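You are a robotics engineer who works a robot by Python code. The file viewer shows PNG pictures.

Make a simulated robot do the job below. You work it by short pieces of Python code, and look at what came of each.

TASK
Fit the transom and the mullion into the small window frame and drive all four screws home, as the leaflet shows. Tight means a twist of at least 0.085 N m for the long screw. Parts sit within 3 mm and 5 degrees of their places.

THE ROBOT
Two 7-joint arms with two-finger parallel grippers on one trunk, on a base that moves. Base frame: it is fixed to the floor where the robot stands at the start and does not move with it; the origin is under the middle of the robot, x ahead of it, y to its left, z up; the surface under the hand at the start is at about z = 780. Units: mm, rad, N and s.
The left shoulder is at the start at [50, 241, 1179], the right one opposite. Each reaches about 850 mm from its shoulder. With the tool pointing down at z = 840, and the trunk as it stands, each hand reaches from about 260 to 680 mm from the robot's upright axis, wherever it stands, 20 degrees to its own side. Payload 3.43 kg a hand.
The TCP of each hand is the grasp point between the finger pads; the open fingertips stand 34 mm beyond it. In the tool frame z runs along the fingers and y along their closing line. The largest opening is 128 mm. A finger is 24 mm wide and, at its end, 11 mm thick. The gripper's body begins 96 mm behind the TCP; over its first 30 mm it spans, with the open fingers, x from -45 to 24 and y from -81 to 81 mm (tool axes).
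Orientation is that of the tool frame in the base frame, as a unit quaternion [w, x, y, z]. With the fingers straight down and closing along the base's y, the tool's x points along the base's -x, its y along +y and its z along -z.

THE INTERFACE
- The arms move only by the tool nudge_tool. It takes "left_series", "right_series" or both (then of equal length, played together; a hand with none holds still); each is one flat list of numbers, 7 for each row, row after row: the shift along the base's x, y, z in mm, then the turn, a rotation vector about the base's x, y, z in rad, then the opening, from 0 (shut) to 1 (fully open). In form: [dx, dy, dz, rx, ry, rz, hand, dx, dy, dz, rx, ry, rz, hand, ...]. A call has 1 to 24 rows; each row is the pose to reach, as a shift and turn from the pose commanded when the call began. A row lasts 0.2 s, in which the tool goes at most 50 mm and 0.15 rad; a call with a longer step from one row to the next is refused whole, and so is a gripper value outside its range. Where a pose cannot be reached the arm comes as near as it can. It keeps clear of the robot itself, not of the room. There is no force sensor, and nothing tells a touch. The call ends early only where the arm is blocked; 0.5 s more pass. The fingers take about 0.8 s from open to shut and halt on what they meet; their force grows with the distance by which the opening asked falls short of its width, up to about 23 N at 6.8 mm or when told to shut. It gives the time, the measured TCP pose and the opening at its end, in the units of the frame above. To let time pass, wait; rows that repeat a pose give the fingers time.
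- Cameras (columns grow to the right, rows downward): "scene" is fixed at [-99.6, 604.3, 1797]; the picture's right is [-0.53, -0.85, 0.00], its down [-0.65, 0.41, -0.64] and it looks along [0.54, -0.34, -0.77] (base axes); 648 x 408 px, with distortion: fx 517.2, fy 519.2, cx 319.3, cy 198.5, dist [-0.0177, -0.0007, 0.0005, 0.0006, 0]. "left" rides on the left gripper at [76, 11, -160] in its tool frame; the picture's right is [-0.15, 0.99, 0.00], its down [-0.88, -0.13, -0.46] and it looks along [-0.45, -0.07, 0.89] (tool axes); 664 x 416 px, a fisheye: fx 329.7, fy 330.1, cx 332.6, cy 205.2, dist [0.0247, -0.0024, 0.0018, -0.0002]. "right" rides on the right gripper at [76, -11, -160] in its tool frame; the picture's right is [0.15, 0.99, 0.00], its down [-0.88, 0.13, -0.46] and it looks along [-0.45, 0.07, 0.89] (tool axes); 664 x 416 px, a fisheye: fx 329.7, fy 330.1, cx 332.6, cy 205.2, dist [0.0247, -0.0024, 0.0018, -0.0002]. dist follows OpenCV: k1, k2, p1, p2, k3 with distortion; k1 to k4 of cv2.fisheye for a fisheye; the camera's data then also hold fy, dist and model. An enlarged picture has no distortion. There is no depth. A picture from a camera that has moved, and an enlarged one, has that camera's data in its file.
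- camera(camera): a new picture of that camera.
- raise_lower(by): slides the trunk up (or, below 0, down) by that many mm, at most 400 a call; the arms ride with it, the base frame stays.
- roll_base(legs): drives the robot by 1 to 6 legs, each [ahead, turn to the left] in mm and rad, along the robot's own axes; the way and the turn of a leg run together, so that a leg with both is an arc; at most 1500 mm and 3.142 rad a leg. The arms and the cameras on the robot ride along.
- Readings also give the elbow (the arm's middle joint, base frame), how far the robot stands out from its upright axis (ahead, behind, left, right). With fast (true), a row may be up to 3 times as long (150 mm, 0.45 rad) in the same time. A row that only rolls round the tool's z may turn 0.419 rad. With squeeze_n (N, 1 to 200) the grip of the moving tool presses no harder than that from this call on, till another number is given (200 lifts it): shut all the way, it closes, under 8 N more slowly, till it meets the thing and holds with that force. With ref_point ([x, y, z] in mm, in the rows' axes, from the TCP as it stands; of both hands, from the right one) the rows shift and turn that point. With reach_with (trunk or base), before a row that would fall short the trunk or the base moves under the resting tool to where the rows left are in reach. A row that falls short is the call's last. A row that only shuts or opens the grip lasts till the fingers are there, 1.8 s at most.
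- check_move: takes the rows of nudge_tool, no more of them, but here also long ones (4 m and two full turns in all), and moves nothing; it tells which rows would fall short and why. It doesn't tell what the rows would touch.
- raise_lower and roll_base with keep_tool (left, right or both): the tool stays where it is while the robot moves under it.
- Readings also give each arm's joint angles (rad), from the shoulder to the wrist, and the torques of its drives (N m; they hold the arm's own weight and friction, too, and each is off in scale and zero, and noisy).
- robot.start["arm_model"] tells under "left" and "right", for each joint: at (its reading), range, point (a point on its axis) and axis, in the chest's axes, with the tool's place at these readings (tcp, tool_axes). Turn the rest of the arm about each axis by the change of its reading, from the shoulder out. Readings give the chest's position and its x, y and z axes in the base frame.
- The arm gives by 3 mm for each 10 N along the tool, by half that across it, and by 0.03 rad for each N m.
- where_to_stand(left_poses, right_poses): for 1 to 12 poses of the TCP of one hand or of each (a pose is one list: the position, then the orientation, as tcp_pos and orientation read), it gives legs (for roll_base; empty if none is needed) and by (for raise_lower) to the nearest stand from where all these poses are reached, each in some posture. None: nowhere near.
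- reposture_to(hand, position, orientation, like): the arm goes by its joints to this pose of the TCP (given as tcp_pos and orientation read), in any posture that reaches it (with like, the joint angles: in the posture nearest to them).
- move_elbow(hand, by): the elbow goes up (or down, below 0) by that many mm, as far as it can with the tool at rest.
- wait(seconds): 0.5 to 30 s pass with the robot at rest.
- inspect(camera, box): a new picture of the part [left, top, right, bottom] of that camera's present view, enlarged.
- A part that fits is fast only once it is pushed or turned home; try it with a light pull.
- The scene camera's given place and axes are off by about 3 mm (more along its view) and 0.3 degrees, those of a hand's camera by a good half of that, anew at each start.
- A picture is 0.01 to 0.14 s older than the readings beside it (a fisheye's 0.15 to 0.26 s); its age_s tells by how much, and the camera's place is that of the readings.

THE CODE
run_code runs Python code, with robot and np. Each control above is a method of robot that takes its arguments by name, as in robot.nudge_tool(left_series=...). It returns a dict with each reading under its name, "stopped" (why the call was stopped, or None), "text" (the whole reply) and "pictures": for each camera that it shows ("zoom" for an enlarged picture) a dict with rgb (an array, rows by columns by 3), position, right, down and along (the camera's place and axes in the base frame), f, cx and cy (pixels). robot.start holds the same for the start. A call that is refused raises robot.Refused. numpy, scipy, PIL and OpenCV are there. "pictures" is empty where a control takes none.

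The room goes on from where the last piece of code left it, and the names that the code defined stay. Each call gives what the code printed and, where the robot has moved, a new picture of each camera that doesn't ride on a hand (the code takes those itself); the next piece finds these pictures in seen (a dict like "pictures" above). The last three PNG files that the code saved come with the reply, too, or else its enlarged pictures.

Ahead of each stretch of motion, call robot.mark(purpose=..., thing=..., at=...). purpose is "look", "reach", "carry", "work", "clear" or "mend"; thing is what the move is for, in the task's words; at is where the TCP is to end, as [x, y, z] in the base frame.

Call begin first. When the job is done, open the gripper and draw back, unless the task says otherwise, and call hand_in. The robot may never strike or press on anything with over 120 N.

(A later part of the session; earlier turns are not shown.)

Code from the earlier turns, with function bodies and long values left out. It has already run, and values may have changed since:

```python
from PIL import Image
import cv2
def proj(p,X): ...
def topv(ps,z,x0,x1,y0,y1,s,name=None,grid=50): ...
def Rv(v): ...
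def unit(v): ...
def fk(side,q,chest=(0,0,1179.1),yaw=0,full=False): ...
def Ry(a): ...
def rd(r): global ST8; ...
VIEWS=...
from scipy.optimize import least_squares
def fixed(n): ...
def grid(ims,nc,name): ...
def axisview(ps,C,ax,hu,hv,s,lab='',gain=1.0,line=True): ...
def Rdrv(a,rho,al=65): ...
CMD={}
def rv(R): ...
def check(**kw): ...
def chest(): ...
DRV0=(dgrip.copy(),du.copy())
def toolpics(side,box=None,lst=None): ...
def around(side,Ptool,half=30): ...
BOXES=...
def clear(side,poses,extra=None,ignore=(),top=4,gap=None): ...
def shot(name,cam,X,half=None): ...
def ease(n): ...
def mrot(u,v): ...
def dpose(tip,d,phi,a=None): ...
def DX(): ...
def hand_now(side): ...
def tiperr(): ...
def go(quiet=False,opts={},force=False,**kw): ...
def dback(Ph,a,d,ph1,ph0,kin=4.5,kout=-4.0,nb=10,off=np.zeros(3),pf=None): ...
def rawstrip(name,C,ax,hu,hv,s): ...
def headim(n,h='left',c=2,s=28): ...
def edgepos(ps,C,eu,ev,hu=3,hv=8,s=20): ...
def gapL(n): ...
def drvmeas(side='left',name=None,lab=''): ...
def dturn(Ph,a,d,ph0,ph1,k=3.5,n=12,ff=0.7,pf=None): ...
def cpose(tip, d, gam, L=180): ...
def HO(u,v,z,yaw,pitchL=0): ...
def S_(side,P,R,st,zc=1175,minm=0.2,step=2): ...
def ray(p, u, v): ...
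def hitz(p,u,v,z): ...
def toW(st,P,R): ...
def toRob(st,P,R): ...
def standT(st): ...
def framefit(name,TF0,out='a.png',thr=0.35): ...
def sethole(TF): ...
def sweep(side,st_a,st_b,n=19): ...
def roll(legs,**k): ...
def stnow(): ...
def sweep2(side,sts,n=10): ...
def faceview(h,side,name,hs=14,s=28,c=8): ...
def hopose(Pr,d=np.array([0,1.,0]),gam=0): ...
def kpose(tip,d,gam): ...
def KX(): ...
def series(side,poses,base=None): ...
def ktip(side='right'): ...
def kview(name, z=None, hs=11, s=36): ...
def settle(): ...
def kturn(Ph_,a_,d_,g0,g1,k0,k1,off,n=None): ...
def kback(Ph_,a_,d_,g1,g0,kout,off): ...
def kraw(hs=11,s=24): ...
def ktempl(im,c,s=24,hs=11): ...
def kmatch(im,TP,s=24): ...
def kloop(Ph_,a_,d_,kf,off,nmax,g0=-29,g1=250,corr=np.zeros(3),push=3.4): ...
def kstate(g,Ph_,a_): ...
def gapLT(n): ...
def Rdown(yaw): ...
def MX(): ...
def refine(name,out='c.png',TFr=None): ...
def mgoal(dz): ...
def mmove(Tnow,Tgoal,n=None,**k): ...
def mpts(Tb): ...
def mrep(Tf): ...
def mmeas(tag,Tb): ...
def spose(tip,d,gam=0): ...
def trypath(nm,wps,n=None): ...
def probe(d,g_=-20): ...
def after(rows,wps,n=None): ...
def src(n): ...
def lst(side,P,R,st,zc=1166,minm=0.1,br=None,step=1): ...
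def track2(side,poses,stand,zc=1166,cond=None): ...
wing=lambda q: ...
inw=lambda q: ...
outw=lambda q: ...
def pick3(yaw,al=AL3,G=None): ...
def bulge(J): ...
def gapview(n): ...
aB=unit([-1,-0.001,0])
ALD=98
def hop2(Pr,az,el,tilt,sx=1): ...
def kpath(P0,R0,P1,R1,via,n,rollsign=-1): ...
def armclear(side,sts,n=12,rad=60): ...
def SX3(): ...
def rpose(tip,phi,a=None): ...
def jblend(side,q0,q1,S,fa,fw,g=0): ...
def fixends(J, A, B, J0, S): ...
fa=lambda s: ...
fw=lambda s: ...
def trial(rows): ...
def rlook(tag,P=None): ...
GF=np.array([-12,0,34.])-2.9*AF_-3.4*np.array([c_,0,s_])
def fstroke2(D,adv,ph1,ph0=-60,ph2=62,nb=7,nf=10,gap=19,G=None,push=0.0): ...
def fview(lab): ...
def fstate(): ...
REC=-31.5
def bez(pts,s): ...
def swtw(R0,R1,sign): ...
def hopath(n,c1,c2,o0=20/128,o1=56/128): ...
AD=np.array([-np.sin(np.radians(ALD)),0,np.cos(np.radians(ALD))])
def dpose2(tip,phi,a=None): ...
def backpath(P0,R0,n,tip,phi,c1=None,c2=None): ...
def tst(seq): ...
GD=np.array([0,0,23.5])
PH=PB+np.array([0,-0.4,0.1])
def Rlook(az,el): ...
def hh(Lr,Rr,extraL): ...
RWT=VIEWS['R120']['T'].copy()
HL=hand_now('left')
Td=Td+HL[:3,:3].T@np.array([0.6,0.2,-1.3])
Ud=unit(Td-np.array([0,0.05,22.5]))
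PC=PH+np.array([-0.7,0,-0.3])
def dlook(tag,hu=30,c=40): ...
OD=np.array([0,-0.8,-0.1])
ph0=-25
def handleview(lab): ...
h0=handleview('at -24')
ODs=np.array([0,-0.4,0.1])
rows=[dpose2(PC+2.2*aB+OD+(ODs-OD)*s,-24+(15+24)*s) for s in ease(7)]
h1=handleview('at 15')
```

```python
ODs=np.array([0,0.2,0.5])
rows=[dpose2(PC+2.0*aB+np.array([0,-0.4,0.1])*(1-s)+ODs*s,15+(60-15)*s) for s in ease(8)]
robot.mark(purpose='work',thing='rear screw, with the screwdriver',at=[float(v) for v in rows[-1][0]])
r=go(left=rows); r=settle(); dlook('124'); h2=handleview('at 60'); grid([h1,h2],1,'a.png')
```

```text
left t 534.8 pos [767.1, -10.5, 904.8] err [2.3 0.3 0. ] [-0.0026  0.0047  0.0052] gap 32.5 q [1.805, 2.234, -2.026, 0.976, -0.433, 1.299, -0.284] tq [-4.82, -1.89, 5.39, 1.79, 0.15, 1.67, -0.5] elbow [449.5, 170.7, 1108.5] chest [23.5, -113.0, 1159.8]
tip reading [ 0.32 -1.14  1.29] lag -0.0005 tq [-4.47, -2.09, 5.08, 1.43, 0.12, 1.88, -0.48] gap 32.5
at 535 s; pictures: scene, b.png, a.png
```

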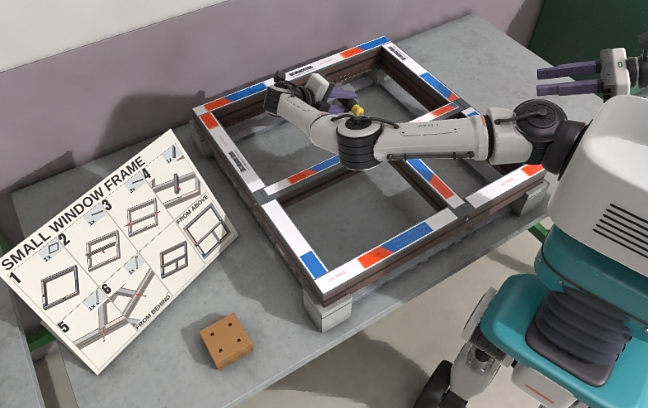

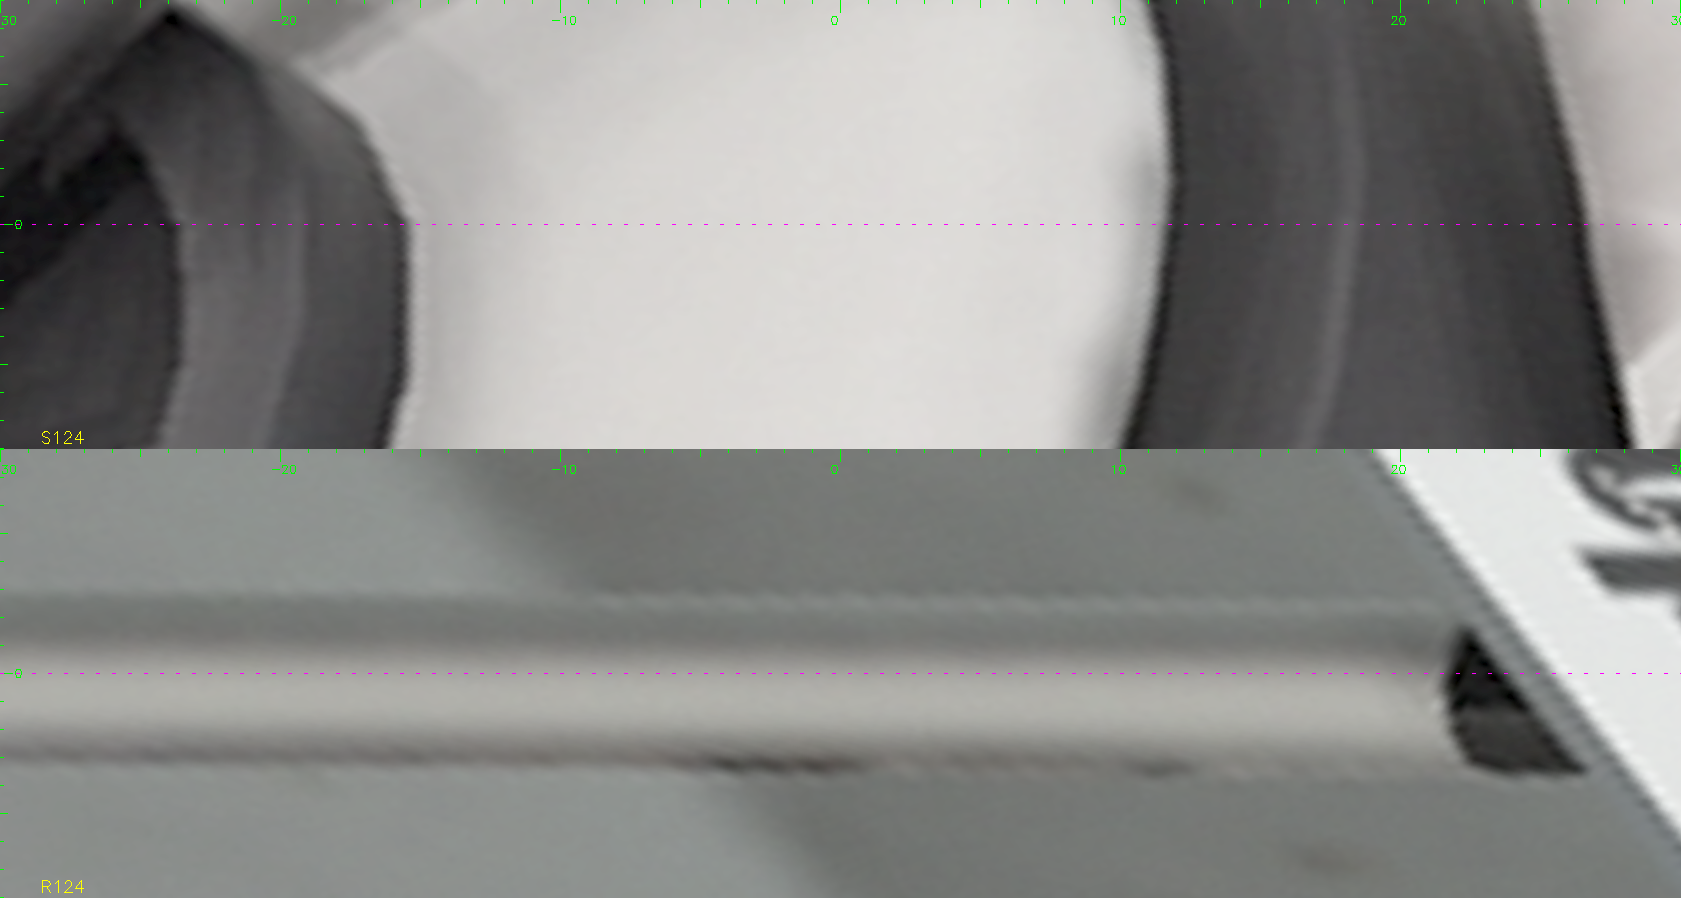

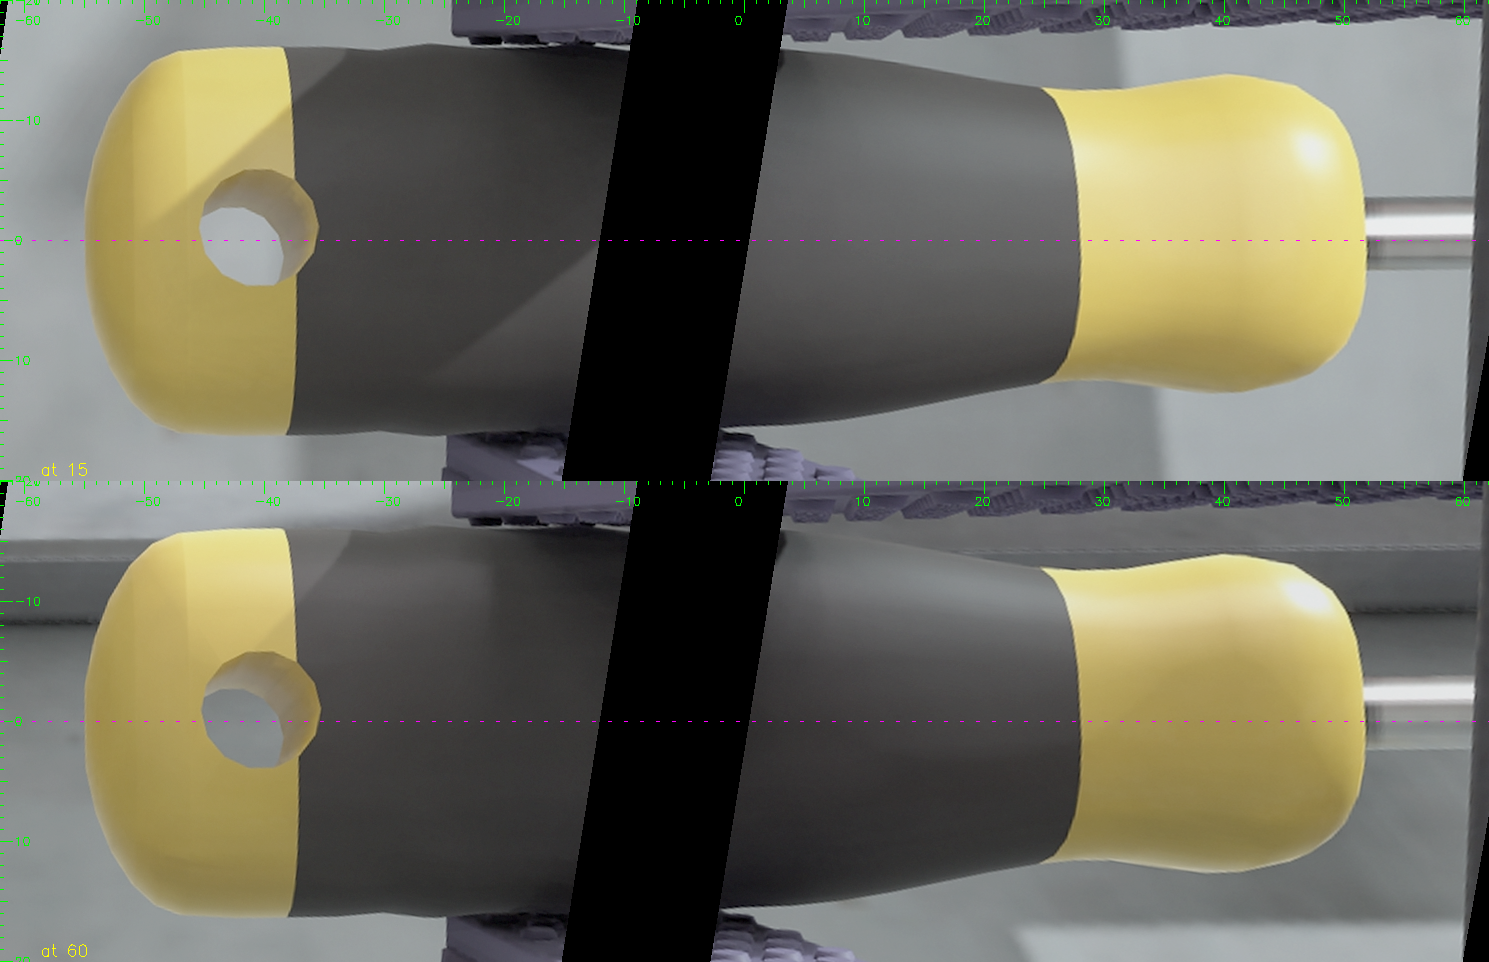

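```python
def dback2(ph1=60,ph0=-39,off=OD):
    rows=[dpose2(PC-2.5*aB+ODs,ph1-3),dpose2(PC-7.5*aB+ODs,ph1-5)]
    rows+=[dpose2(PC-7.5*aB+ODs*(1-s)+off*s,ph1-5+(ph0-ph1+5)*s) for s in ease(8)]
    return rows+[dpose2(PC-6.3*aB+off,ph0)]
def reargap(tag):
    ps=shot('S'+tag,'scene',[np.array([590,-31,910.])],half=20); im=topv(ps,909.9,566,614,-56,-4,14,grid=2); return im
rows=dback2(off=np.array([0,-0.3,0.2]))
robot.mark(purpose='work',thing='rear screw, with the screwdriver',at=[float(v) for v in rows[-1][0]])
r=go(left=rows,opts=dict(fast=True)); dlook('125')
g1=reargap('125g'); g0=topv(fixed('S113'),909.9,566,614,-56,-4,14,grid=2); grid([g0,g1],2,'a.png')
```

```text
left t 538.0 pos [774.6, -43.9, 911.9] err [1.4 0.7 1.1] [-0.0013 -0.0016 -0.0028] gap 32.5 q [0.206, 1.737, -0.639, 1.395, -1.822, 1.665, 0.942] tq [4.19, 12.49, 6.03, -1.52, -0.5, 0.68, -0.2] elbow [558.1, 20.6, 1201.7] chest [23.1, -112.9, 1159.4]
tip reading [ 7.31  0.82 -0.12] lag -0.0003 tq [4.19, 12.49, 6.03, -1.52, -0.5, 0.68, -0.2] gap 32.5
at 538 s; pictures: scene, b.png, a.png
```

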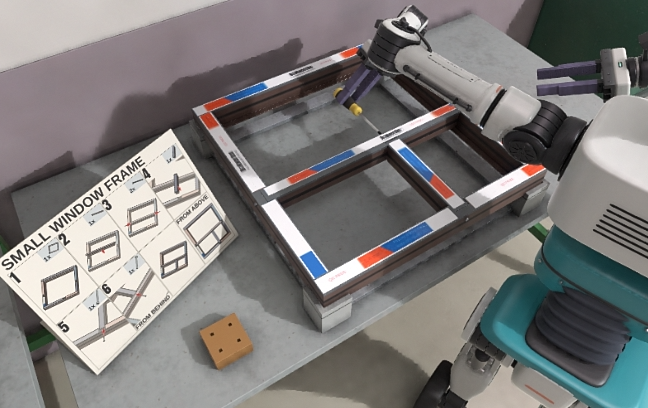

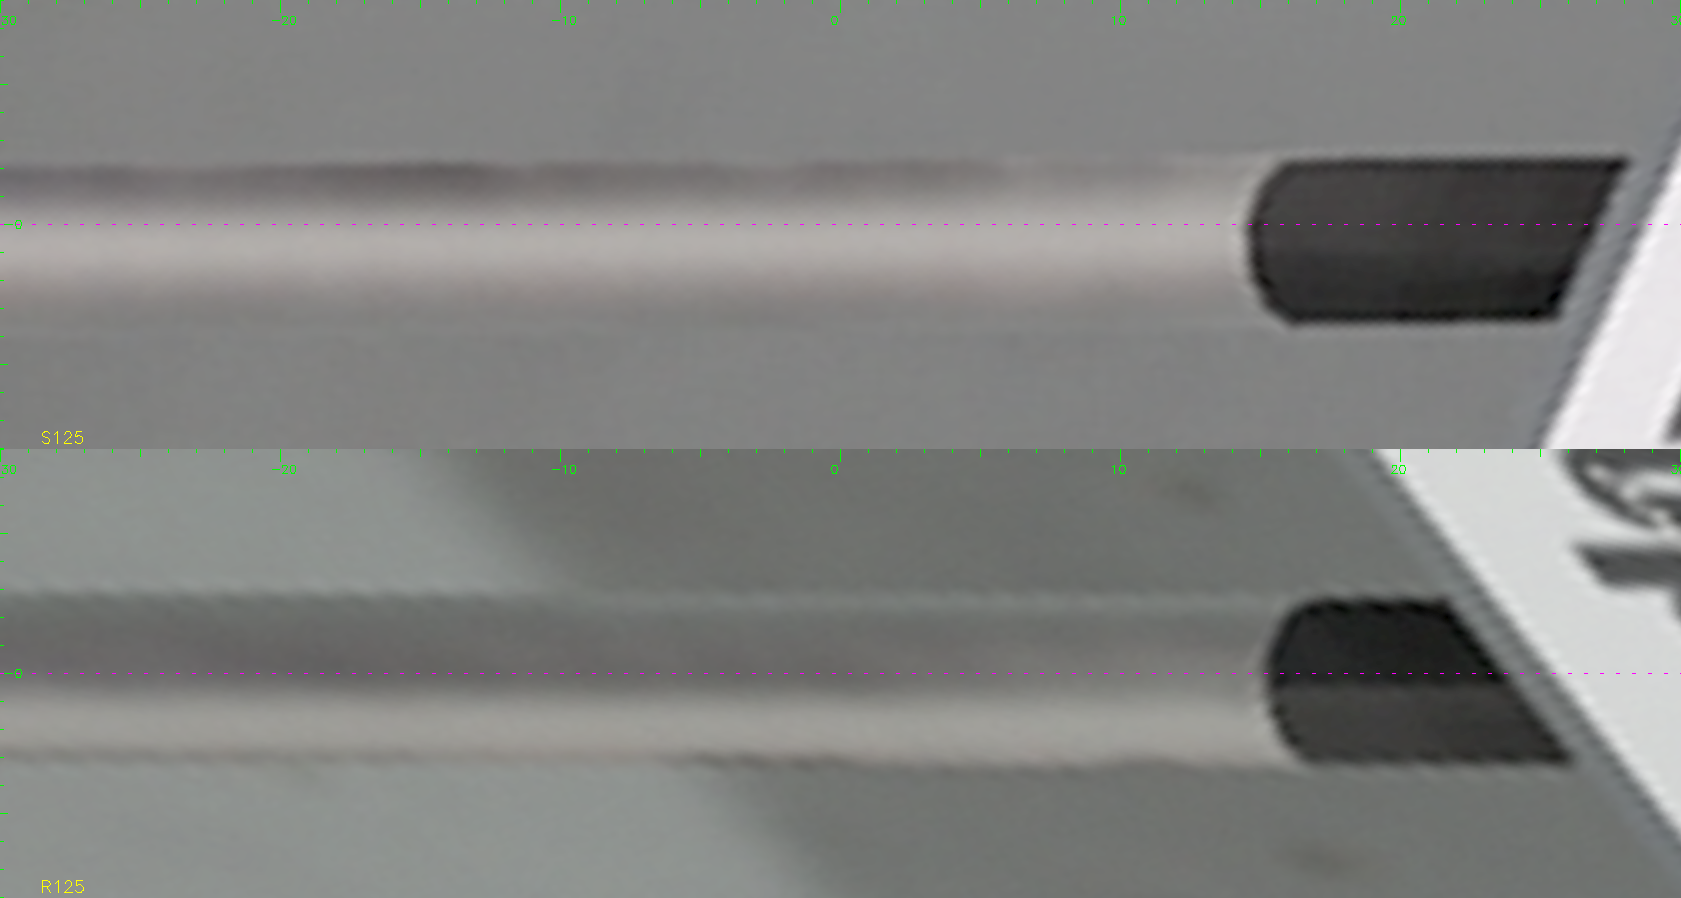

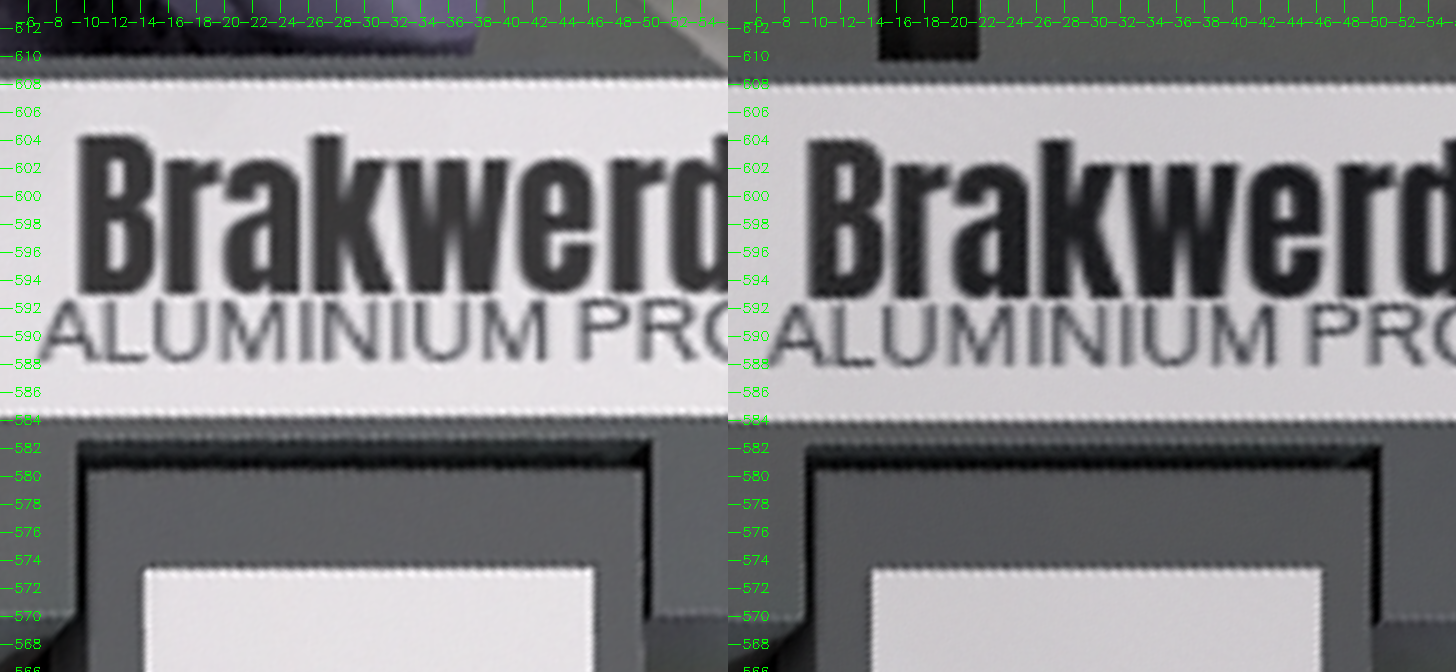

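```python
ADV=0.33
def dstroke(adv,ph0=-39,ph1=60,off=np.array([0,-0.6,0.2]),n=12):
    C=PC+adv*aB; rows=[dpose2(C-3*aB+off,ph0),dpose2(C+0.0*aB+off,ph0),dpose2(C+1.8*aB+off,ph0+3)]
    for s in ease(n):
        ph=ph0+3+(ph1-ph0-3)*s; w=np.clip((ph+39)/99,0,1); rows.append(dpose2(C+(2.0+0.3*s)*aB+off*(1-w)+np.array([0,0.4,0.2])*w,ph))
    return rows
def dback3(adv,ph1=60,ph0=-39,off=np.array([0,-0.6,0.2])):
    C=PC+adv*aB; o1=np.array([0,0.4,0.2]); rows=[dpose2(C-2.5*aB+o1,ph1-3),dpose2(C-7.5*aB+o1,ph1-5)]
    rows+=[dpose2(C-7.5*aB+o1*(1-s)+off*s,ph1-5+(ph0-ph1+5)*s) for s in ease(8)]
    return rows+[dpose2(C-6.3*aB+off,ph0)]
def dstate(lab):
    HL=hand_now('left'); lag=-rv(HL[:3,:3]@CMD['left'][1].T)@aB; t=HL[:3,:3]@Td+HL[:3,3]-PC
    print(lab,'tip',np.round(t,2),'lag',round(lag,4),'tq',ST8['left_joint torques'],'gap',ST8['left_finger_gap'],'q',ST8['left_joint angles']); return t,lag
def rstrip(tag):
    shot('R'+tag,'right',[PH-20*aB],half=16); VIEWS['R'+tag]['T']=RWT.copy(); return axisview(fixed('R'+tag),PH-22*aB,aB,16,8,21,'R'+tag,1.5)[0]
def sstrip(tag):
    ps=shot('S'+tag,'scene',[PH-20*aB],half=20); return axisview(ps,PH-22*aB,aB,16,8,21,'S'+tag,1.5)[0]
G_=[];V_=[];HV=[]
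for i in range(2):
    rows=dstroke(ADV); robot.mark(purpose='work',thing='rear screw, with the screwdriver',at=[float(v) for v in rows[-1][0]])
    r=go(left=rows,opts=dict(fast=True),quiet=True); t,lag=dstate('stroke'); V_.append(rstrip('e%d'%i)); HV.append(handleview('e%d'%i))
    if r['stopped'] or lag>0.008 or t[0]>1.6-ADV: print('stop'); break
    ADV+=0.37
    r=go(left=dback3(ADV),opts=dict(fast=True),quiet=True); t,lag=dstate('back'); V_+=[rstrip('b%d'%i),sstrip('b%d'%i)]; G_.append(reargap('g%d'%i))
    if r['stopped'] or np.hypot(t[1]-0.2,t[2]+0.3)>1.2: print('stop'); break
grid([v[:,:660] for v in V_],3,'b.png'); grid(HV,1,'c.png')
if G_: grid(G_,2,'a.png')
```

```text
stroke tip [ 0.87 -0.34  0.75] lag 0.0011 tq [-4.48, -2.13, 5.29, 1.27, 0.22, 1.99, -0.49] gap 32.5 q [1.789, 2.232, -2.033, 0.979, -0.414, 1.288, -0.291]
back tip [ 7.15  0.08 -1.1 ] lag -0.0031 tq [3.31, 11.94, 5.92, -1.12, -0.58, 0.67, -0.13] gap 32.5 q [0.168, 1.752, -0.614, 1.395, -1.799, 1.655, 0.941]
stroke tip [ 0.76 -1.3   1.2 ] lag 0.0001 tq [-4.11, -1.4, 4.3, 2.38, 0.08, 2.99, -0.49] gap 32.5 q [1.744, 2.225, -2.039, 0.99, -0.363, 1.276, -0.307]
back tip [ 5.75 -0.54 -1.  ] lag 0.0027 tq [3.46, 12.25, 6.34, -1.84, -0.69, 0.89, -0.2] gap 32.5 q [0.113, 1.752, -0.578, 1.391, -1.792, 1.646, 0.949]
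at 550 s; pictures: scene, b.png, c.png, a.png
```

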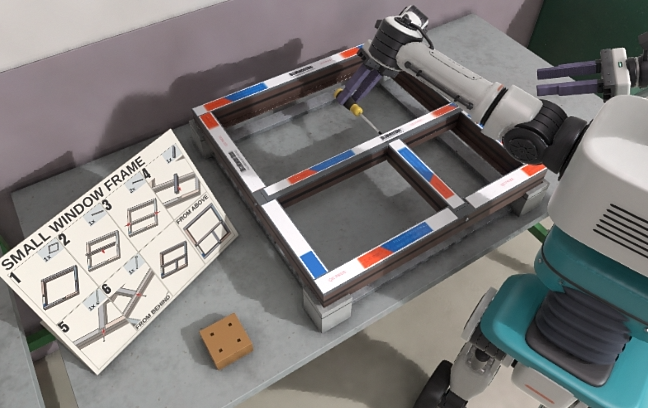

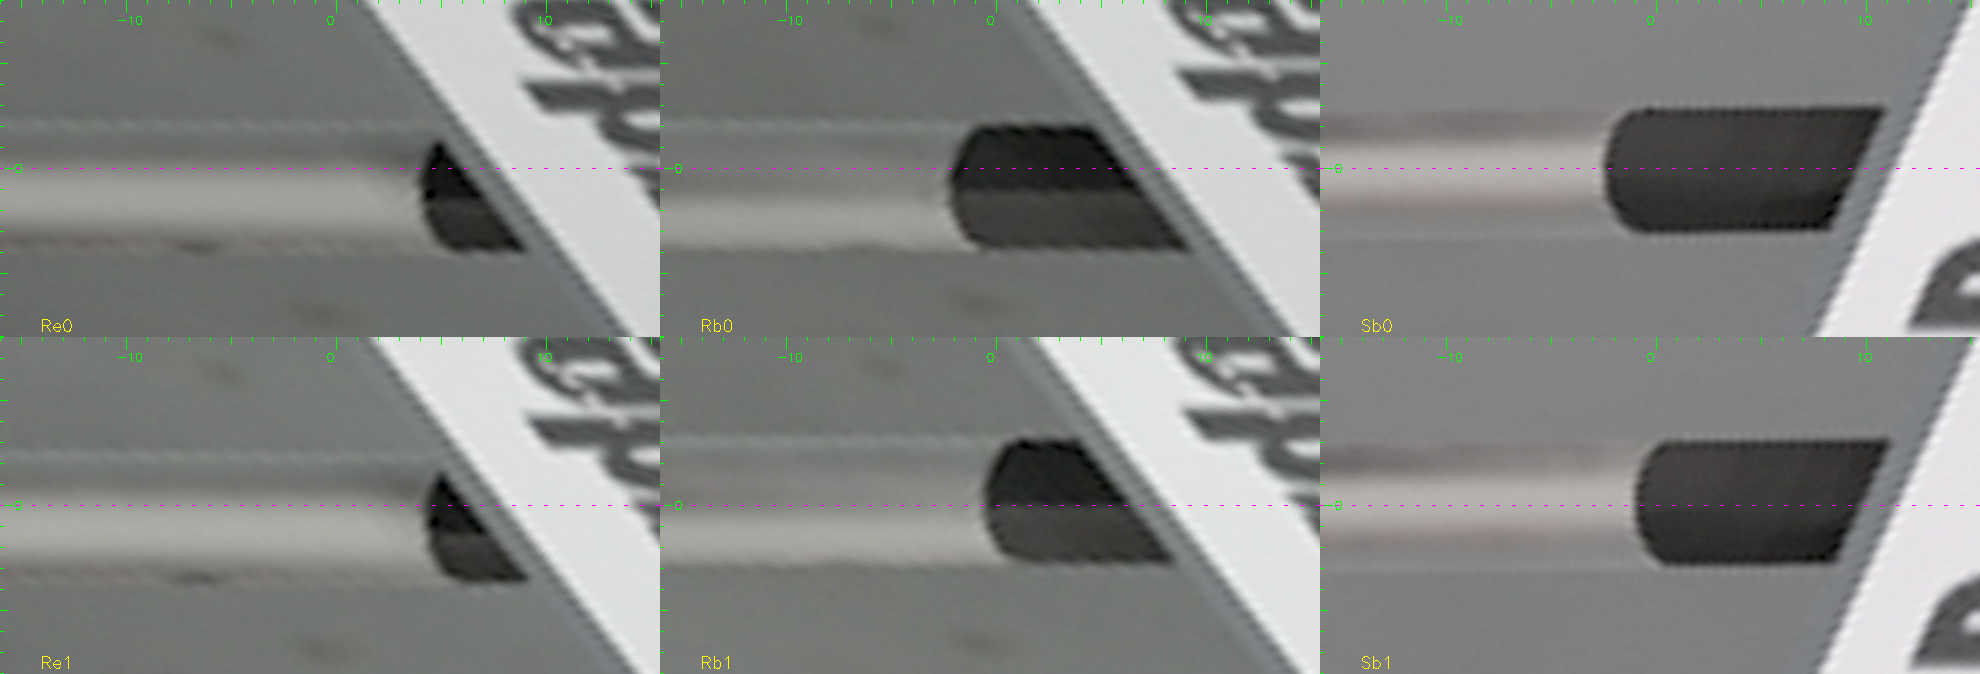

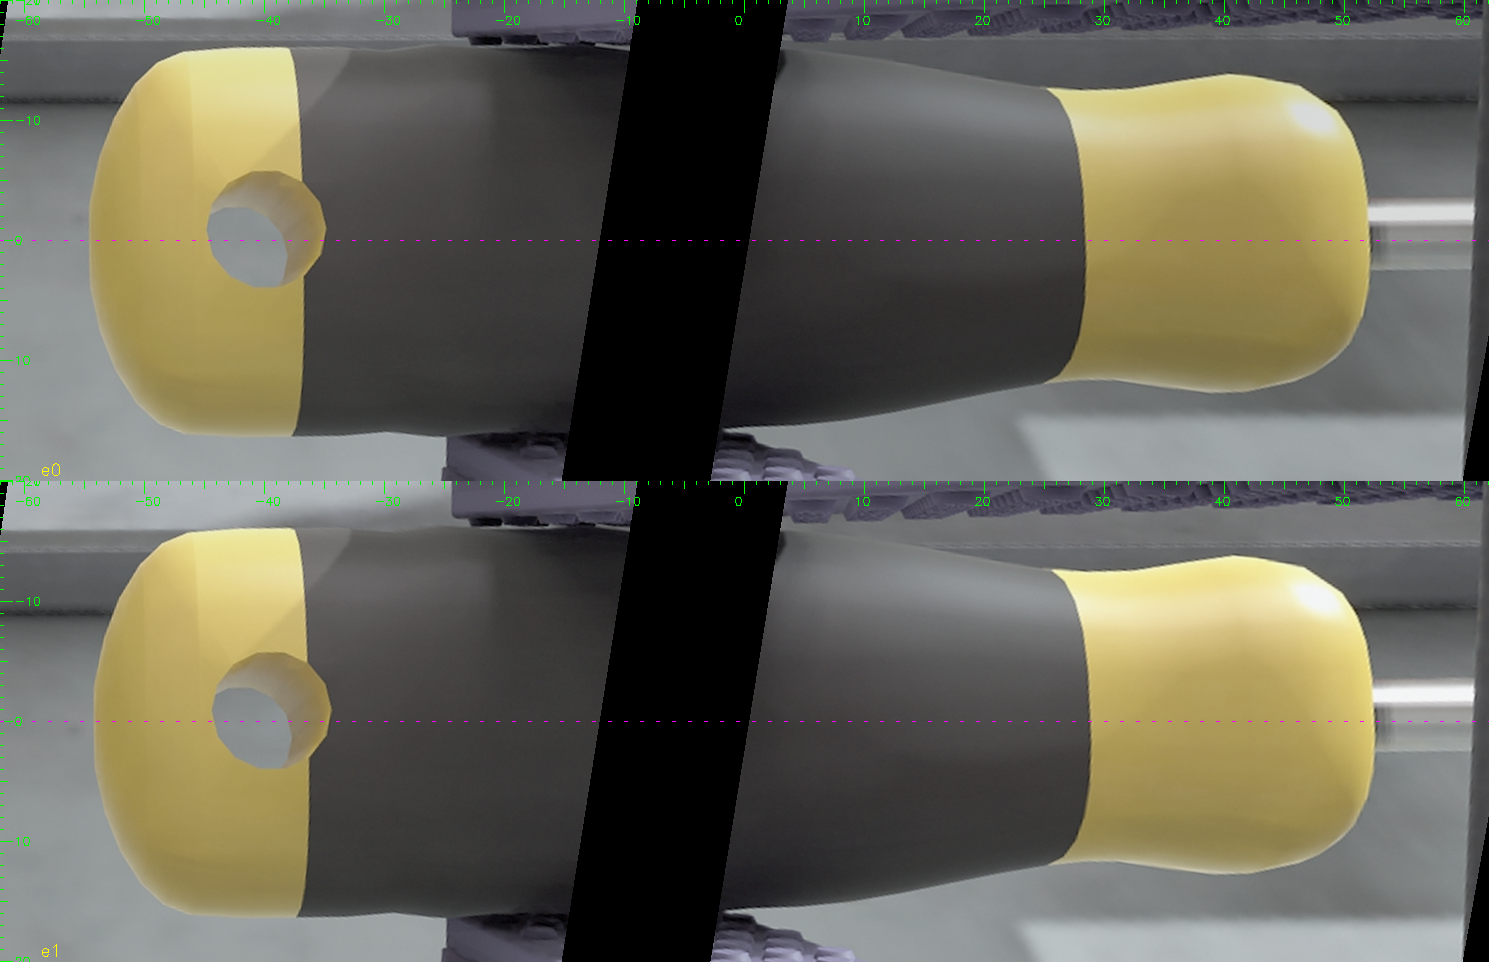

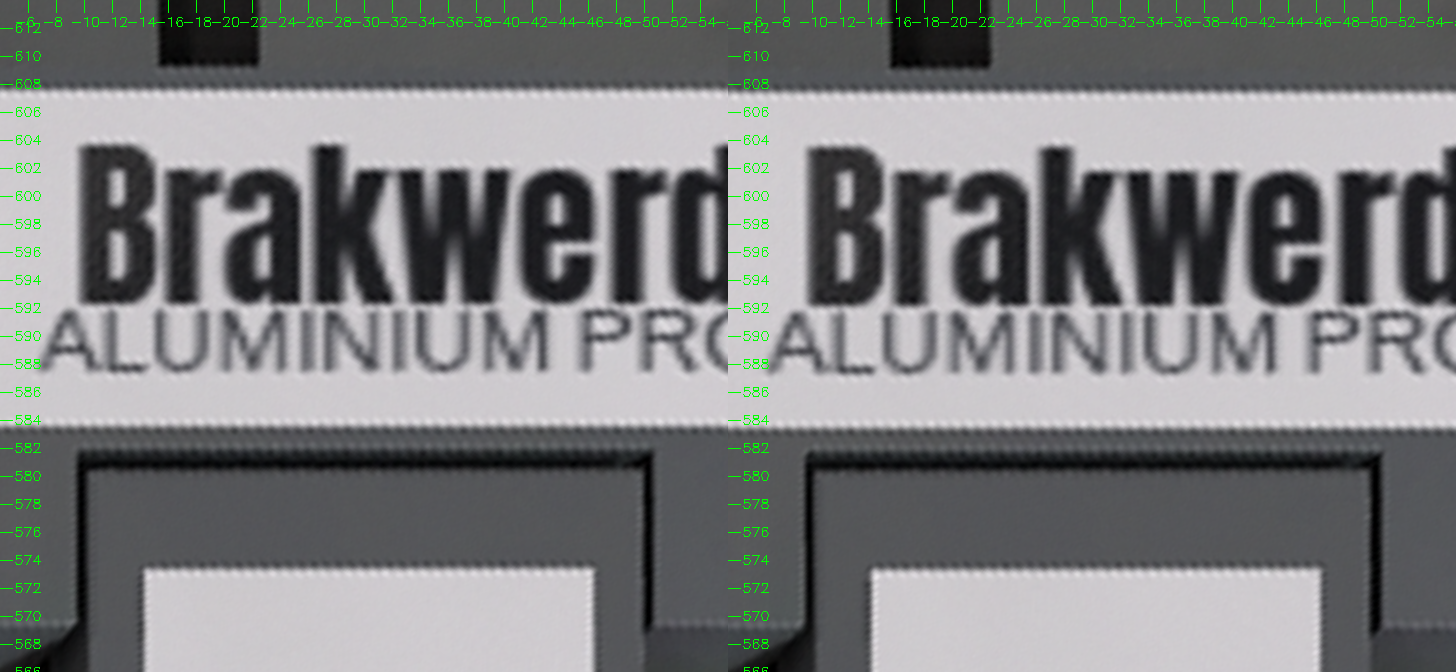

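```python
def jacT(q,zc=1160):
    c,h=chest(); P,R,pts,axs=fk('left',q,(c[0],c[1],zc),h,True); tip=P+R@Td
    return np.array([np.r_[np.cross(axs[i],tip-pts[i])/1000,axs[i]] for i in range(7)])
q_=[1.77,2.228,-2.036,0.985,-0.39,1.282,-0.3]; JT=jacT(q_); print(np.round(JT,3))
A=np.c_[JT[:,:3],JT[:,3:]@aB]; sig=np.array([0.5,0.5,0.4,0.4,0.07,0.12,0.03])
T1=np.array([-4.64,-1.99,5.23,1.61,0.135,1.78,-0.49]); T2=np.array([-4.48,-2.13,5.29,1.27,0.22,1.99,-0.49]); T3=np.array([-4.11,-1.4,4.3,2.38,0.08,2.99,-0.49])
for T in (T2,T3):
    x=np.linalg.lstsq(A/sig[:,None],(T-T1)/sig,rcond=None)[0]; print(np.round(x,3),np.round(np.sqrt(np.diag(np.linalg.inv((A/sig[:,None]).T@(A/sig[:,None])))),2),np.round(T-T1-A@x,2))
```

```text
[[ 0.09  -0.248  0.075 -0.94  -0.342  0.   ]
 [-0.093  0.319 -0.067 -0.068  0.186  0.98 ]
 [ 0.215 -0.101  0.262 -0.539 -0.833  0.121]
 [-0.207 -0.222  0.053 -0.316  0.067 -0.946]
 [ 0.071 -0.16   0.212 -0.949 -0.004  0.317]
 [-0.246  0.07   0.119 -0.286  0.441 -0.851]
 [ 0.001 -0.079  0.138 -0.139  0.859  0.493]]
[-0.145  0.828  0.312  0.173] [0.63 1.   0.61 0.12] [ 0.19 -0.41 -0.   -0.26 -0.    0.03 -0.  ]
[-4.492  0.193 -0.261  0.384] [0.63 1.   0.61 0.12] [ 0.64  0.07 -0.08 -0.22 -0.01  0.01  0.  ]
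at 550 s; pictures: none, as the robot has not moved
```

```python
rs=[robot.camera(camera='left') for i in range(4)]
print([ (x.get('t'),x.get('left_joint torques')) for x in rs])
seen_=set(); DAT=[]
for n,v in VIEWS.items():
    st=v.get('st')
    if st and 'left_joint torques' in st and st['t'] not in seen_:
        seen_.add(st['t']); DAT.append((n,st['t'],np.array(st['left_joint angles']),np.array(st['left_joint torques']),st['left_finger_gap']))
print(len(DAT))
def gfeat(q):
    P,R,pts,axs=fk('left',q,(0,0,0),0,True); g=np.array([0,0,-9.81]); out=np.zeros((7,7))
    for i in range(7):
        # first moments: hand (3, tool axes, about the wrist), mass at the wrist, at the elbow, sideways offsets ignored
        for k in range(3): out[i,k]=-axs[i]@np.cross(R[:,k],g)
        out[i,3]=-axs[i]@np.cross((pts[5]-pts[i])/1000,g) if i<4 else 0
        out[i,4]=-axs[i]@np.cross((pts[3]-pts[i])/1000,g) if i<3 else 0
        out[i,5]=-axs[i]@np.cross(axs[5],g) if i<5 else 0
    return out[:,:6]
F=np.array([gfeat(d[2]) for d in DAT]); Y=np.array([d[3] for d in DAT]); GM=[]
for j in range(7):
    A=np.c_[F[:,j],np.ones(len(F))]; s=least_squares(lambda x:np.r_[A@x-Y[:,j],x*0.01],np.zeros(7),loss='cauchy',f_scale=0.15 if j>3 else 0.6); GM.append(s.x)
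    print(j+1,np.round(s.x,3),'mad',round(float(np.median(np.abs(A@s.x-Y[:,j]))),3))
def grav(q): f=gfeat(q); return np.array([np.r_[f[j],1]@GM[j] for j in range(7)])
for d in DAT[-16:]: print(d[0],d[1],np.round(d[3]-grav(d[2]),2))
```

```text
[(None, None), (None, None), (None, None), (None, None)]
122
1 [-0.007 -0.016  0.107  1.671  1.776  0.019 -0.225] mad 0.279
2 [ 0.005 -0.01   0.104  1.546  1.79   0.009  0.067] mad 0.249
3 [ 0.01  -0.014  0.138  1.729 10.714 -0.019  0.169] mad 0.264
4 [-0.002 -0.034  0.137  2.289 -0.    -0.005  0.657] mad 0.341
5 [ 0.007  0.005  0.101  0.    -0.     0.004 -0.083] mad 0.065
6 [-0.002 -0.     0.16  -0.     0.     0.    -0.117] mad 0.101
7 [ 0.005  0.001  0.     0.     0.     0.    -0.152] mad 0.024
L110 445.0 [ 0.3  -0.17  0.18 -0.08  0.02  0.   -0.01]
L111 446.9 [ 0.09 -0.07  0.13 -0.07 -0.03 -0.03 -0.  ]
S112 450.8 [-0.23  0.31 -0.08  0.19 -0.16 -0.42  0.02]
S113 511.4 [-0.86  0.98 -1.28 -0.07 -0.76 -0.03 -0.05]
L115 513.1 [ 0.29 -0.13 -0.18  0.21  0.01 -0.    0.03]
S118 523.0 [-0.07 -0.19  0.22 -0.08  0.   -0.05  0.  ]
S119 527.5 [ 0.54  0.58  0.07 -0.14  0.03  0.11 -0.03]
S121 529.0 [ 0.25 -0.16  0.39 -0.27 -0.01  0.14 -0.03]
S122 530.7 [-0.33 -0.44 -0.54  0.52  0.39  0.74 -0.06]
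S123 533.0 [-0.35  0.15 -1.    0.64 -0.01  1.24 -0.2 ]
S124 535.3 [-0.48  0.7  -2.15  0.81 -0.61  1.72 -0.29]
S125 538.0 [ 0.59  0.6  -0.01 -0.37  0.08  0.08 -0.08]
Re0 541.3 [-0.47  0.49 -1.93  0.77 -0.51  1.82 -0.3 ]
Rb0 544.0 [-0.3  -0.03 -0.07  0.14  0.    0.07 -0.01]
Re1 547.5 [-0.11  0.68 -2.9   2.16 -0.64  2.8  -0.3 ]
Rb1 550.3 [-0.22  0.2   0.44 -0.53 -0.11  0.28 -0.08]
at 550 s; pictures: none, as the robot has not moved
```

```python
def wrench(q,tq,Tt=None,sig=np.array([0.45,0.45,0.35,0.35,0.07,0.14,0.035])):
    Tt=Td if Tt is None else Tt; c,h=chest(); P,R,pts,axs=fk('left',q,c,h,True); tip=P+R@Tt
    JT=np.array([np.r_[np.cross(axs[i],tip-pts[i])/1000,axs[i]] for i in range(7)]); A=np.c_[JT[:,:3],JT[:,3:]@aB]; b=np.array(tq)-grav(q)
    x=np.linalg.lstsq(A/sig[:,None],b/sig,rcond=None)[0]; sd=np.sqrt(np.diag(np.linalg.inv((A/sig[:,None]).T@(A/sig[:,None]))))
    return x,sd,b-A@x
for d in DAT[-16:]:
    x,sd,e=wrench(d[2],d[3],GF if d[1]<515 else Td); print(d[0],'F',np.round(x[:3],1),'M',round(x[3],2),'+-',round(sd[3],2),'res',np.round(e,2))
```

```text
L110 F [ 0.1 -0.   0.1] M 0.04 +- 0.09 res [ 0.25 -0.19  0.14 -0.05 -0.01  0.01  0.  ]
L111 F [ 0.1  0.1 -0.1] M 0.01 +- 0.09 res [ 0.09 -0.08  0.14 -0.02 -0.01  0.01 -0.  ]
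S112 F [ 0.2  0.5 -1.1] M -0.08 +- 0.09 res [ 0.05  0.41  0.24  0.3  -0.01 -0.05 -0.  ]
S113 F [-1.3  2.3 -1.8] M 0.07 +- 0.1 res [-0.09  0.28 -0.13  0.2   0.01 -0.04  0.  ]
L115 F [-0.2 -0.7 -0. ] M -0.08 +- 0.1 res [ 0.21  0.12 -0.22  0.01  0.01 -0.    0.01]
S118 F [-0.1  0.1 -0.1] M 0.1 +- 0.21 res [-0.12 -0.18  0.16 -0.1   0.    0.01  0.  ]
S119 F [ 0.3 -0.5  1.3] M -0.02 +- 0.17 res [ 0.29  0.23 -0.26 -0.08  0.    0.    0.  ]
S121 F [ 0.4 -0.6  1.1] M -0.08 +- 0.17 res [ 0.07 -0.46  0.12 -0.2  -0.    0.02 -0.01]
S122 F [-2.6 -0.2  0.6] M -0.31 +- 0.16 res [ 0.12 -0.15 -0.03 -0.14  0.    0.01 -0.  ]
S123 F [-3.7  1.6  1.3] M -0.01 +- 0.15 res [ 0.34 -0.28 -0.04 -0.21 -0.    0.04 -0.  ]
S124 F [-7.   0.9 -2. ] M 0.43 +- 0.12 res [ 0.11 -0.47 -0.29 -0.41  0.01  0.04  0.  ]
S125 F [ 0.2 -0.2  1.3] M 0.13 +- 0.16 res [ 0.3   0.2  -0.34 -0.32  0.01  0.01  0.  ]
Re0 F [-6.9  1.3 -2. ] M 0.62 +- 0.13 res [ 0.04 -0.78 -0.14 -0.43  0.01  0.08 -0.  ]
Rb0 F [-0.3  0.1 -0.2] M -0.07 +- 0.16 res [-0.17  0.06  0.08  0.09 -0.   -0.01 -0.  ]
Re1 F [-11.5  -0.   -2.9] M 0.88 +- 0.13 res [ 0.32 -0.54 -0.14 -0.42 -0.    0.07 -0.  ]
Rb1 F [ 0.5 -0.6  1.3] M -0.2 +- 0.16 res [-0.33 -0.35  0.27 -0.43  0.    0.03 -0.  ]
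at 550 s; pictures: none, as the robot has not moved
```

```python
names=['S122','S123','S124','Re0','Re1']; DD={d[0]:d for d in DAT}
def wr2(d,sc):
    q,tq=d[2],d[3]; c,h=chest(); P,R,pts,axs=fk('left',q,c,h,True); tip=P+R@Td; sig=np.array([0.45,0.45,0.35,0.35,0.07,0.14,0.035])
    JT=np.array([np.r_[np.cross(axs[i],tip-pts[i])/1000,axs[i]] for i in range(7)]); A=np.c_[JT[:,:3],JT[:,3:]@aB]*np.array(sc)[:,None]; b=tq-grav(q)
    x=np.linalg.lstsq(A/sig[:,None],b/sig,rcond=None)[0]; return x,np.sum(((b-A@x)/sig)**2)
for sc in ([1,1,1,1,1,1,1],[1,1,1,1,0.8,1.2,1],[1,1,1,1,1.2,1.2,1],[1,1,1,1,0.8,0.8,1],[1,1,1,1,1.2,0.8,1],[1,1,1,1,1,1,0.8],[1,1,1,1,1,1,1.2]):
    o=[wr2(DD[n],sc) for n in names]; print(sc,[round(x[0][3],2) for x in o],'chi2',round(sum(x[1] for x in o),1))
```

```text
[1, 1, 1, 1, 1, 1, 1] [np.float64(-0.31), np.float64(-0.01), np.float64(0.43), np.float64(0.62), np.float64(0.88)] chi2 13.9
[1, 1, 1, 1, 0.8, 1.2, 1] [np.float64(-0.12), np.float64(0.07), np.float64(0.16), np.float64(0.37), np.float64(0.53)] chi2 7.7
[1, 1, 1, 1, 1.2, 1.2, 1] [np.float64(-0.24), np.float64(0.08), np.float64(0.48), np.float64(0.64), np.float64(0.86)] chi2 9.5
[1, 1, 1, 1, 0.8, 0.8, 1] [np.float64(-0.41), np.float64(-0.12), np.float64(0.36), np.float64(0.59), np.float64(0.89)] chi2 30.4
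[1, 1, 1, 1, 1.2, 0.8, 1] [np.float64(-0.53), np.float64(-0.12), np.float64(0.68), np.float64(0.85), np.float64(1.21)] chi2 29.3
[1, 1, 1, 1, 1, 1, 0.8] [np.float64(-0.28), np.float64(0.12), np.float64(0.58), np.float64(0.77), np.float64(1.03)] chi2 15.1
[1, 1, 1, 1, 1, 1, 1.2] [np.float64(-0.33), np.float64(-0.1), np.float64(0.33), np.float64(0.52), np.float64(0.77)] chi2 13.6
at 550 s; pictures: none, as the robot has not moved
```

```python
BOXES['transom']=([568.5,-241.7,855],[609.5,299.3,910]); BOXES['head']=([609,-35,888.5],[614,-25.5,898])
W0,U0=DRV0; G0=W0-42*U0; print('original grip point',np.round(G0,1))
dl=unit([U0[0],U0[1],-0.062]); lean=np.radians(3); hx=unit(np.cross([0,0,1.],dl)); up=np.cross(dl,hx); rho=np.cos(lean)*up+np.sin(lean)*hx; print(np.round(hx,2),np.round(rho,3))
RF=Rdrv(dl,rho,ALD)@mrot(AD,Ud).T; GT=np.array([0,0.05,22.5]); GFin=np.array([G0[0]+28,G0[1],795.3]); PFin=GFin-RF@GT; print(np.round(PFin,1),'tip',np.round(PFin+RF@Td,1))
clear('left',[(PFin,RF,0)],gap=44,top=6); clear('left',[(PFin,RF,0)],DX(),gap=33,top=3,ignore=('table',))
P0,R0,_=CMD['left']; sw,tw=swtw(R0,RF,-1); print(np.degrees(np.linalg.norm(sw)),np.degrees(tw))
Pab=PFin+[6,0,32]; rows=[(P0-5*aB,R0,0)]
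for s in ease(13):
    t=np.clip((s-0.03)/0.8,0,1); t=t*t*(3-2*t)*0.5+0.5*t
    rows.append((bez([P0-5*aB,P0+[35,10,0],Pab+[25,0,45],Pab],s),Rv(sw*t)@R0@Rv(np.array([0,0,tw*t])),0))
rows+=[(PFin+[3,0,18],RF,0),(PFin+[1,0,10],RF,0)]
clear('left',rows[1:],DX(),gap=33,top=6)
for p in rows: print(np.round(p[0]),np.round(p[0]+p[1]@Td))
check(left=rows+[(PFin,RF,0),(PFin+[10,0,150],RF,0),(PFin+[-60,0,240],RF,0)])
# the gripper's modelled body, drawn on the right camera's picture
HL=hand_now('left'); ps=shot('R130','right',[HL[:3,3]-110*HL[:3,2]],half=80); p=ps[1]; im=p['rgb'].copy()
for x in (-24,24):
    for y in (-66,66):
        for z in (-98,-150):
            u,v=proj(p,HL[:3,:3]@[x,y,z]+HL[:3,3]); cv2.drawMarker(im,(int(u),int(v)),(255,0,255),cv2.MARKER_CROSS,12,1)
Image.fromarray(im).save('a.png')
```

```text
original grip point [646.4  38.2 795.8]
[ 0.99  0.16 -0.  ] [ 0.062 -0.053  0.997]
[676.2  34.1 817.4] tip [ 700.7 -119.7  785.3]
[((-0.0, 0), ('finger', 'table')), ((11.7, 0), ('body', 'transom')), ((18.5, 0), ('body', 'head')), ((29.1, 0), ('finger', 'transom')), ((41.3, 0), ('finger', 'head')), ((51.3, 0), ('body', 'mullion'))]
[((11.7, 0), ('body', 'transom')), ((18.5, 0), ('body', 'head')), ((34.6, 0), ('finger', 'transom'))]
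30.819438523212494 -99.59912122431498
[((7.7, 14), ('handle', 'table')), ((8.3, 14), ('collar', 'table')), ((10.1, 0), ('shaft', 'head')), ((10.3, 14), ('finger', 'table')), ((12.6, 14), ('shaft', 'table')), ((14.6, 0), ('shaft', 'transom'))]
[777. -45. 911.] [620. -31. 893.]
[781. -43. 911.] [623. -32. 891.]
[783. -38. 910.] [626. -45. 881.]
[780. -32. 908.] [630. -63. 869.]
[775. -24. 906.] [636. -84. 858.]
[766. -15. 903.] [ 647. -105.  850.]
[756.  -6. 899.] [ 662. -123.  846.]
[743.   3. 894.] [ 680. -134.  845.]
[731.  12. 888.] [ 698. -137.  844.]
[718.  20. 882.] [ 713. -134.  843.]
[705.  26. 874.] [ 723. -128.  840.]
[695.  31. 865.] [ 719. -123.  833.]
[686.  34. 855.] [ 710. -120.  823.]
[682.  34. 849.] [ 707. -120.  817.]
[679.  34. 835.] [ 704. -120.  803.]
[677.  34. 827.] [ 702. -120.  795.]
every row is in reach
at 550 s; pictures: scene, a.png
```

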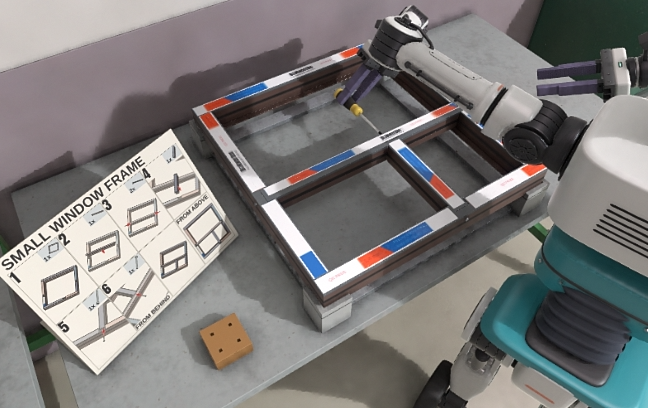

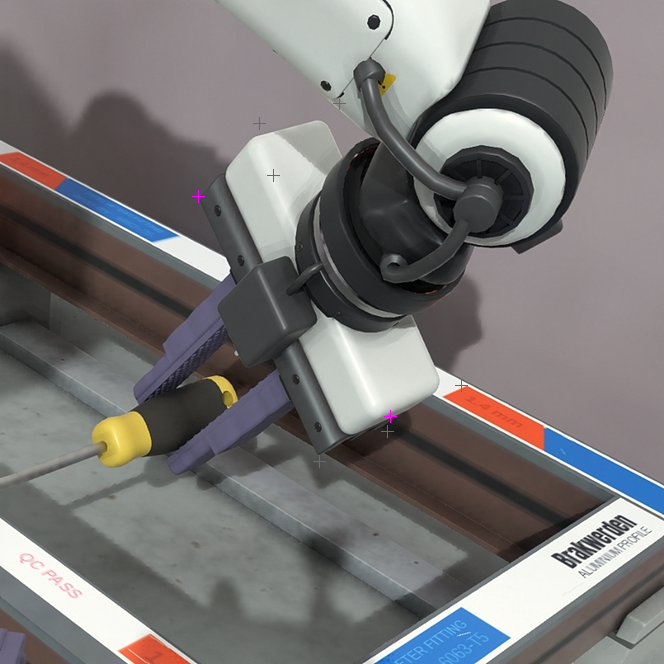

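```python
lean=np.radians(2.2); rho=np.cos(lean)*up+np.sin(lean)*hx; RF=Rdrv(dl,rho,ALD)@mrot(AD,Ud).T; GFin=np.array([G0[0]+26.5,G0[1],795.3]); PFin=GFin-RF@GT
sw,tw=swtw(R0,RF,-1); Pab=PFin+[6,0,32]; rows=[(P0-6*aB,R0,0)]
for s in ease(13):
    t=np.clip((s-0.03)/0.9,0,1); t=t*t*(3-2*t)*0.4+0.6*t
    rows.append((bez([P0-6*aB,P0+[42,10,0],Pab+[35,0,45],Pab],s),Rv(sw*t)@R0@Rv(np.array([0,0,tw*t])),0))
rows+=[(PFin+[3,0,18],RF,0),(PFin+[1,0,10],RF,0)]
clear('left',rows[1:],DX(),gap=33,top=6); clear('left',[(PFin,RF,0)],gap=44,top=3)
robot.mark(purpose='carry',thing='screwdriver, back to its place on the table',at=[float(v) for v in PFin])
r=go(left=rows,opts=dict(fast=True)); r=settle()
HL=hand_now('left'); print('grip',np.round(HL[:3,:3]@GT+HL[:3,3],1),'tip',np.round(HL[:3,:3]@Td+HL[:3,3],1))
p=robot.camera(camera='left')['pictures']['left']; Image.fromarray(cv2.resize(p['rgb'],None,fx=2,fy=2,interpolation=cv2.INTER_CUBIC)).save('a.png')
ps=shot('R131','right',[np.array([650,20,890.])],half=60); Image.fromarray(ps[1]['rgb']).save('b.png')
```

```text
[((7.7, 14), ('handle', 'table')), ((8.3, 14), ('collar', 'table')), ((10.6, 14), ('finger', 'table')), ((12.0, 0), ('shaft', 'head')), ((12.6, 14), ('shaft', 'table')), ((15.7, 14), ('body', 'transom'))]
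[((0.4, 0), ('finger', 'table')), ((8.7, 0), ('body', 'transom')), ((16.5, 0), ('body', 'head'))]
left t 553.8 pos [675.5, 34.6, 828.3] err [0.1 0.6 0.9] [-0.0021  0.0021 -0.0072] gap 32.5 q [0.421, 2.091, -1.47, 1.655, -1.075, 0.827, 2.33] tq [0.24, 10.76, 3.62, -2.8, -0.07, 0.25, -0.19] elbow [510.1, 72.2, 1287.4] chest [22.9, -113.1, 1158.7]
grip [674.5  38.8 804.8] tip [ 699.7 -119.3  795.1]
at 554 s; pictures: scene, a.png, b.png
```

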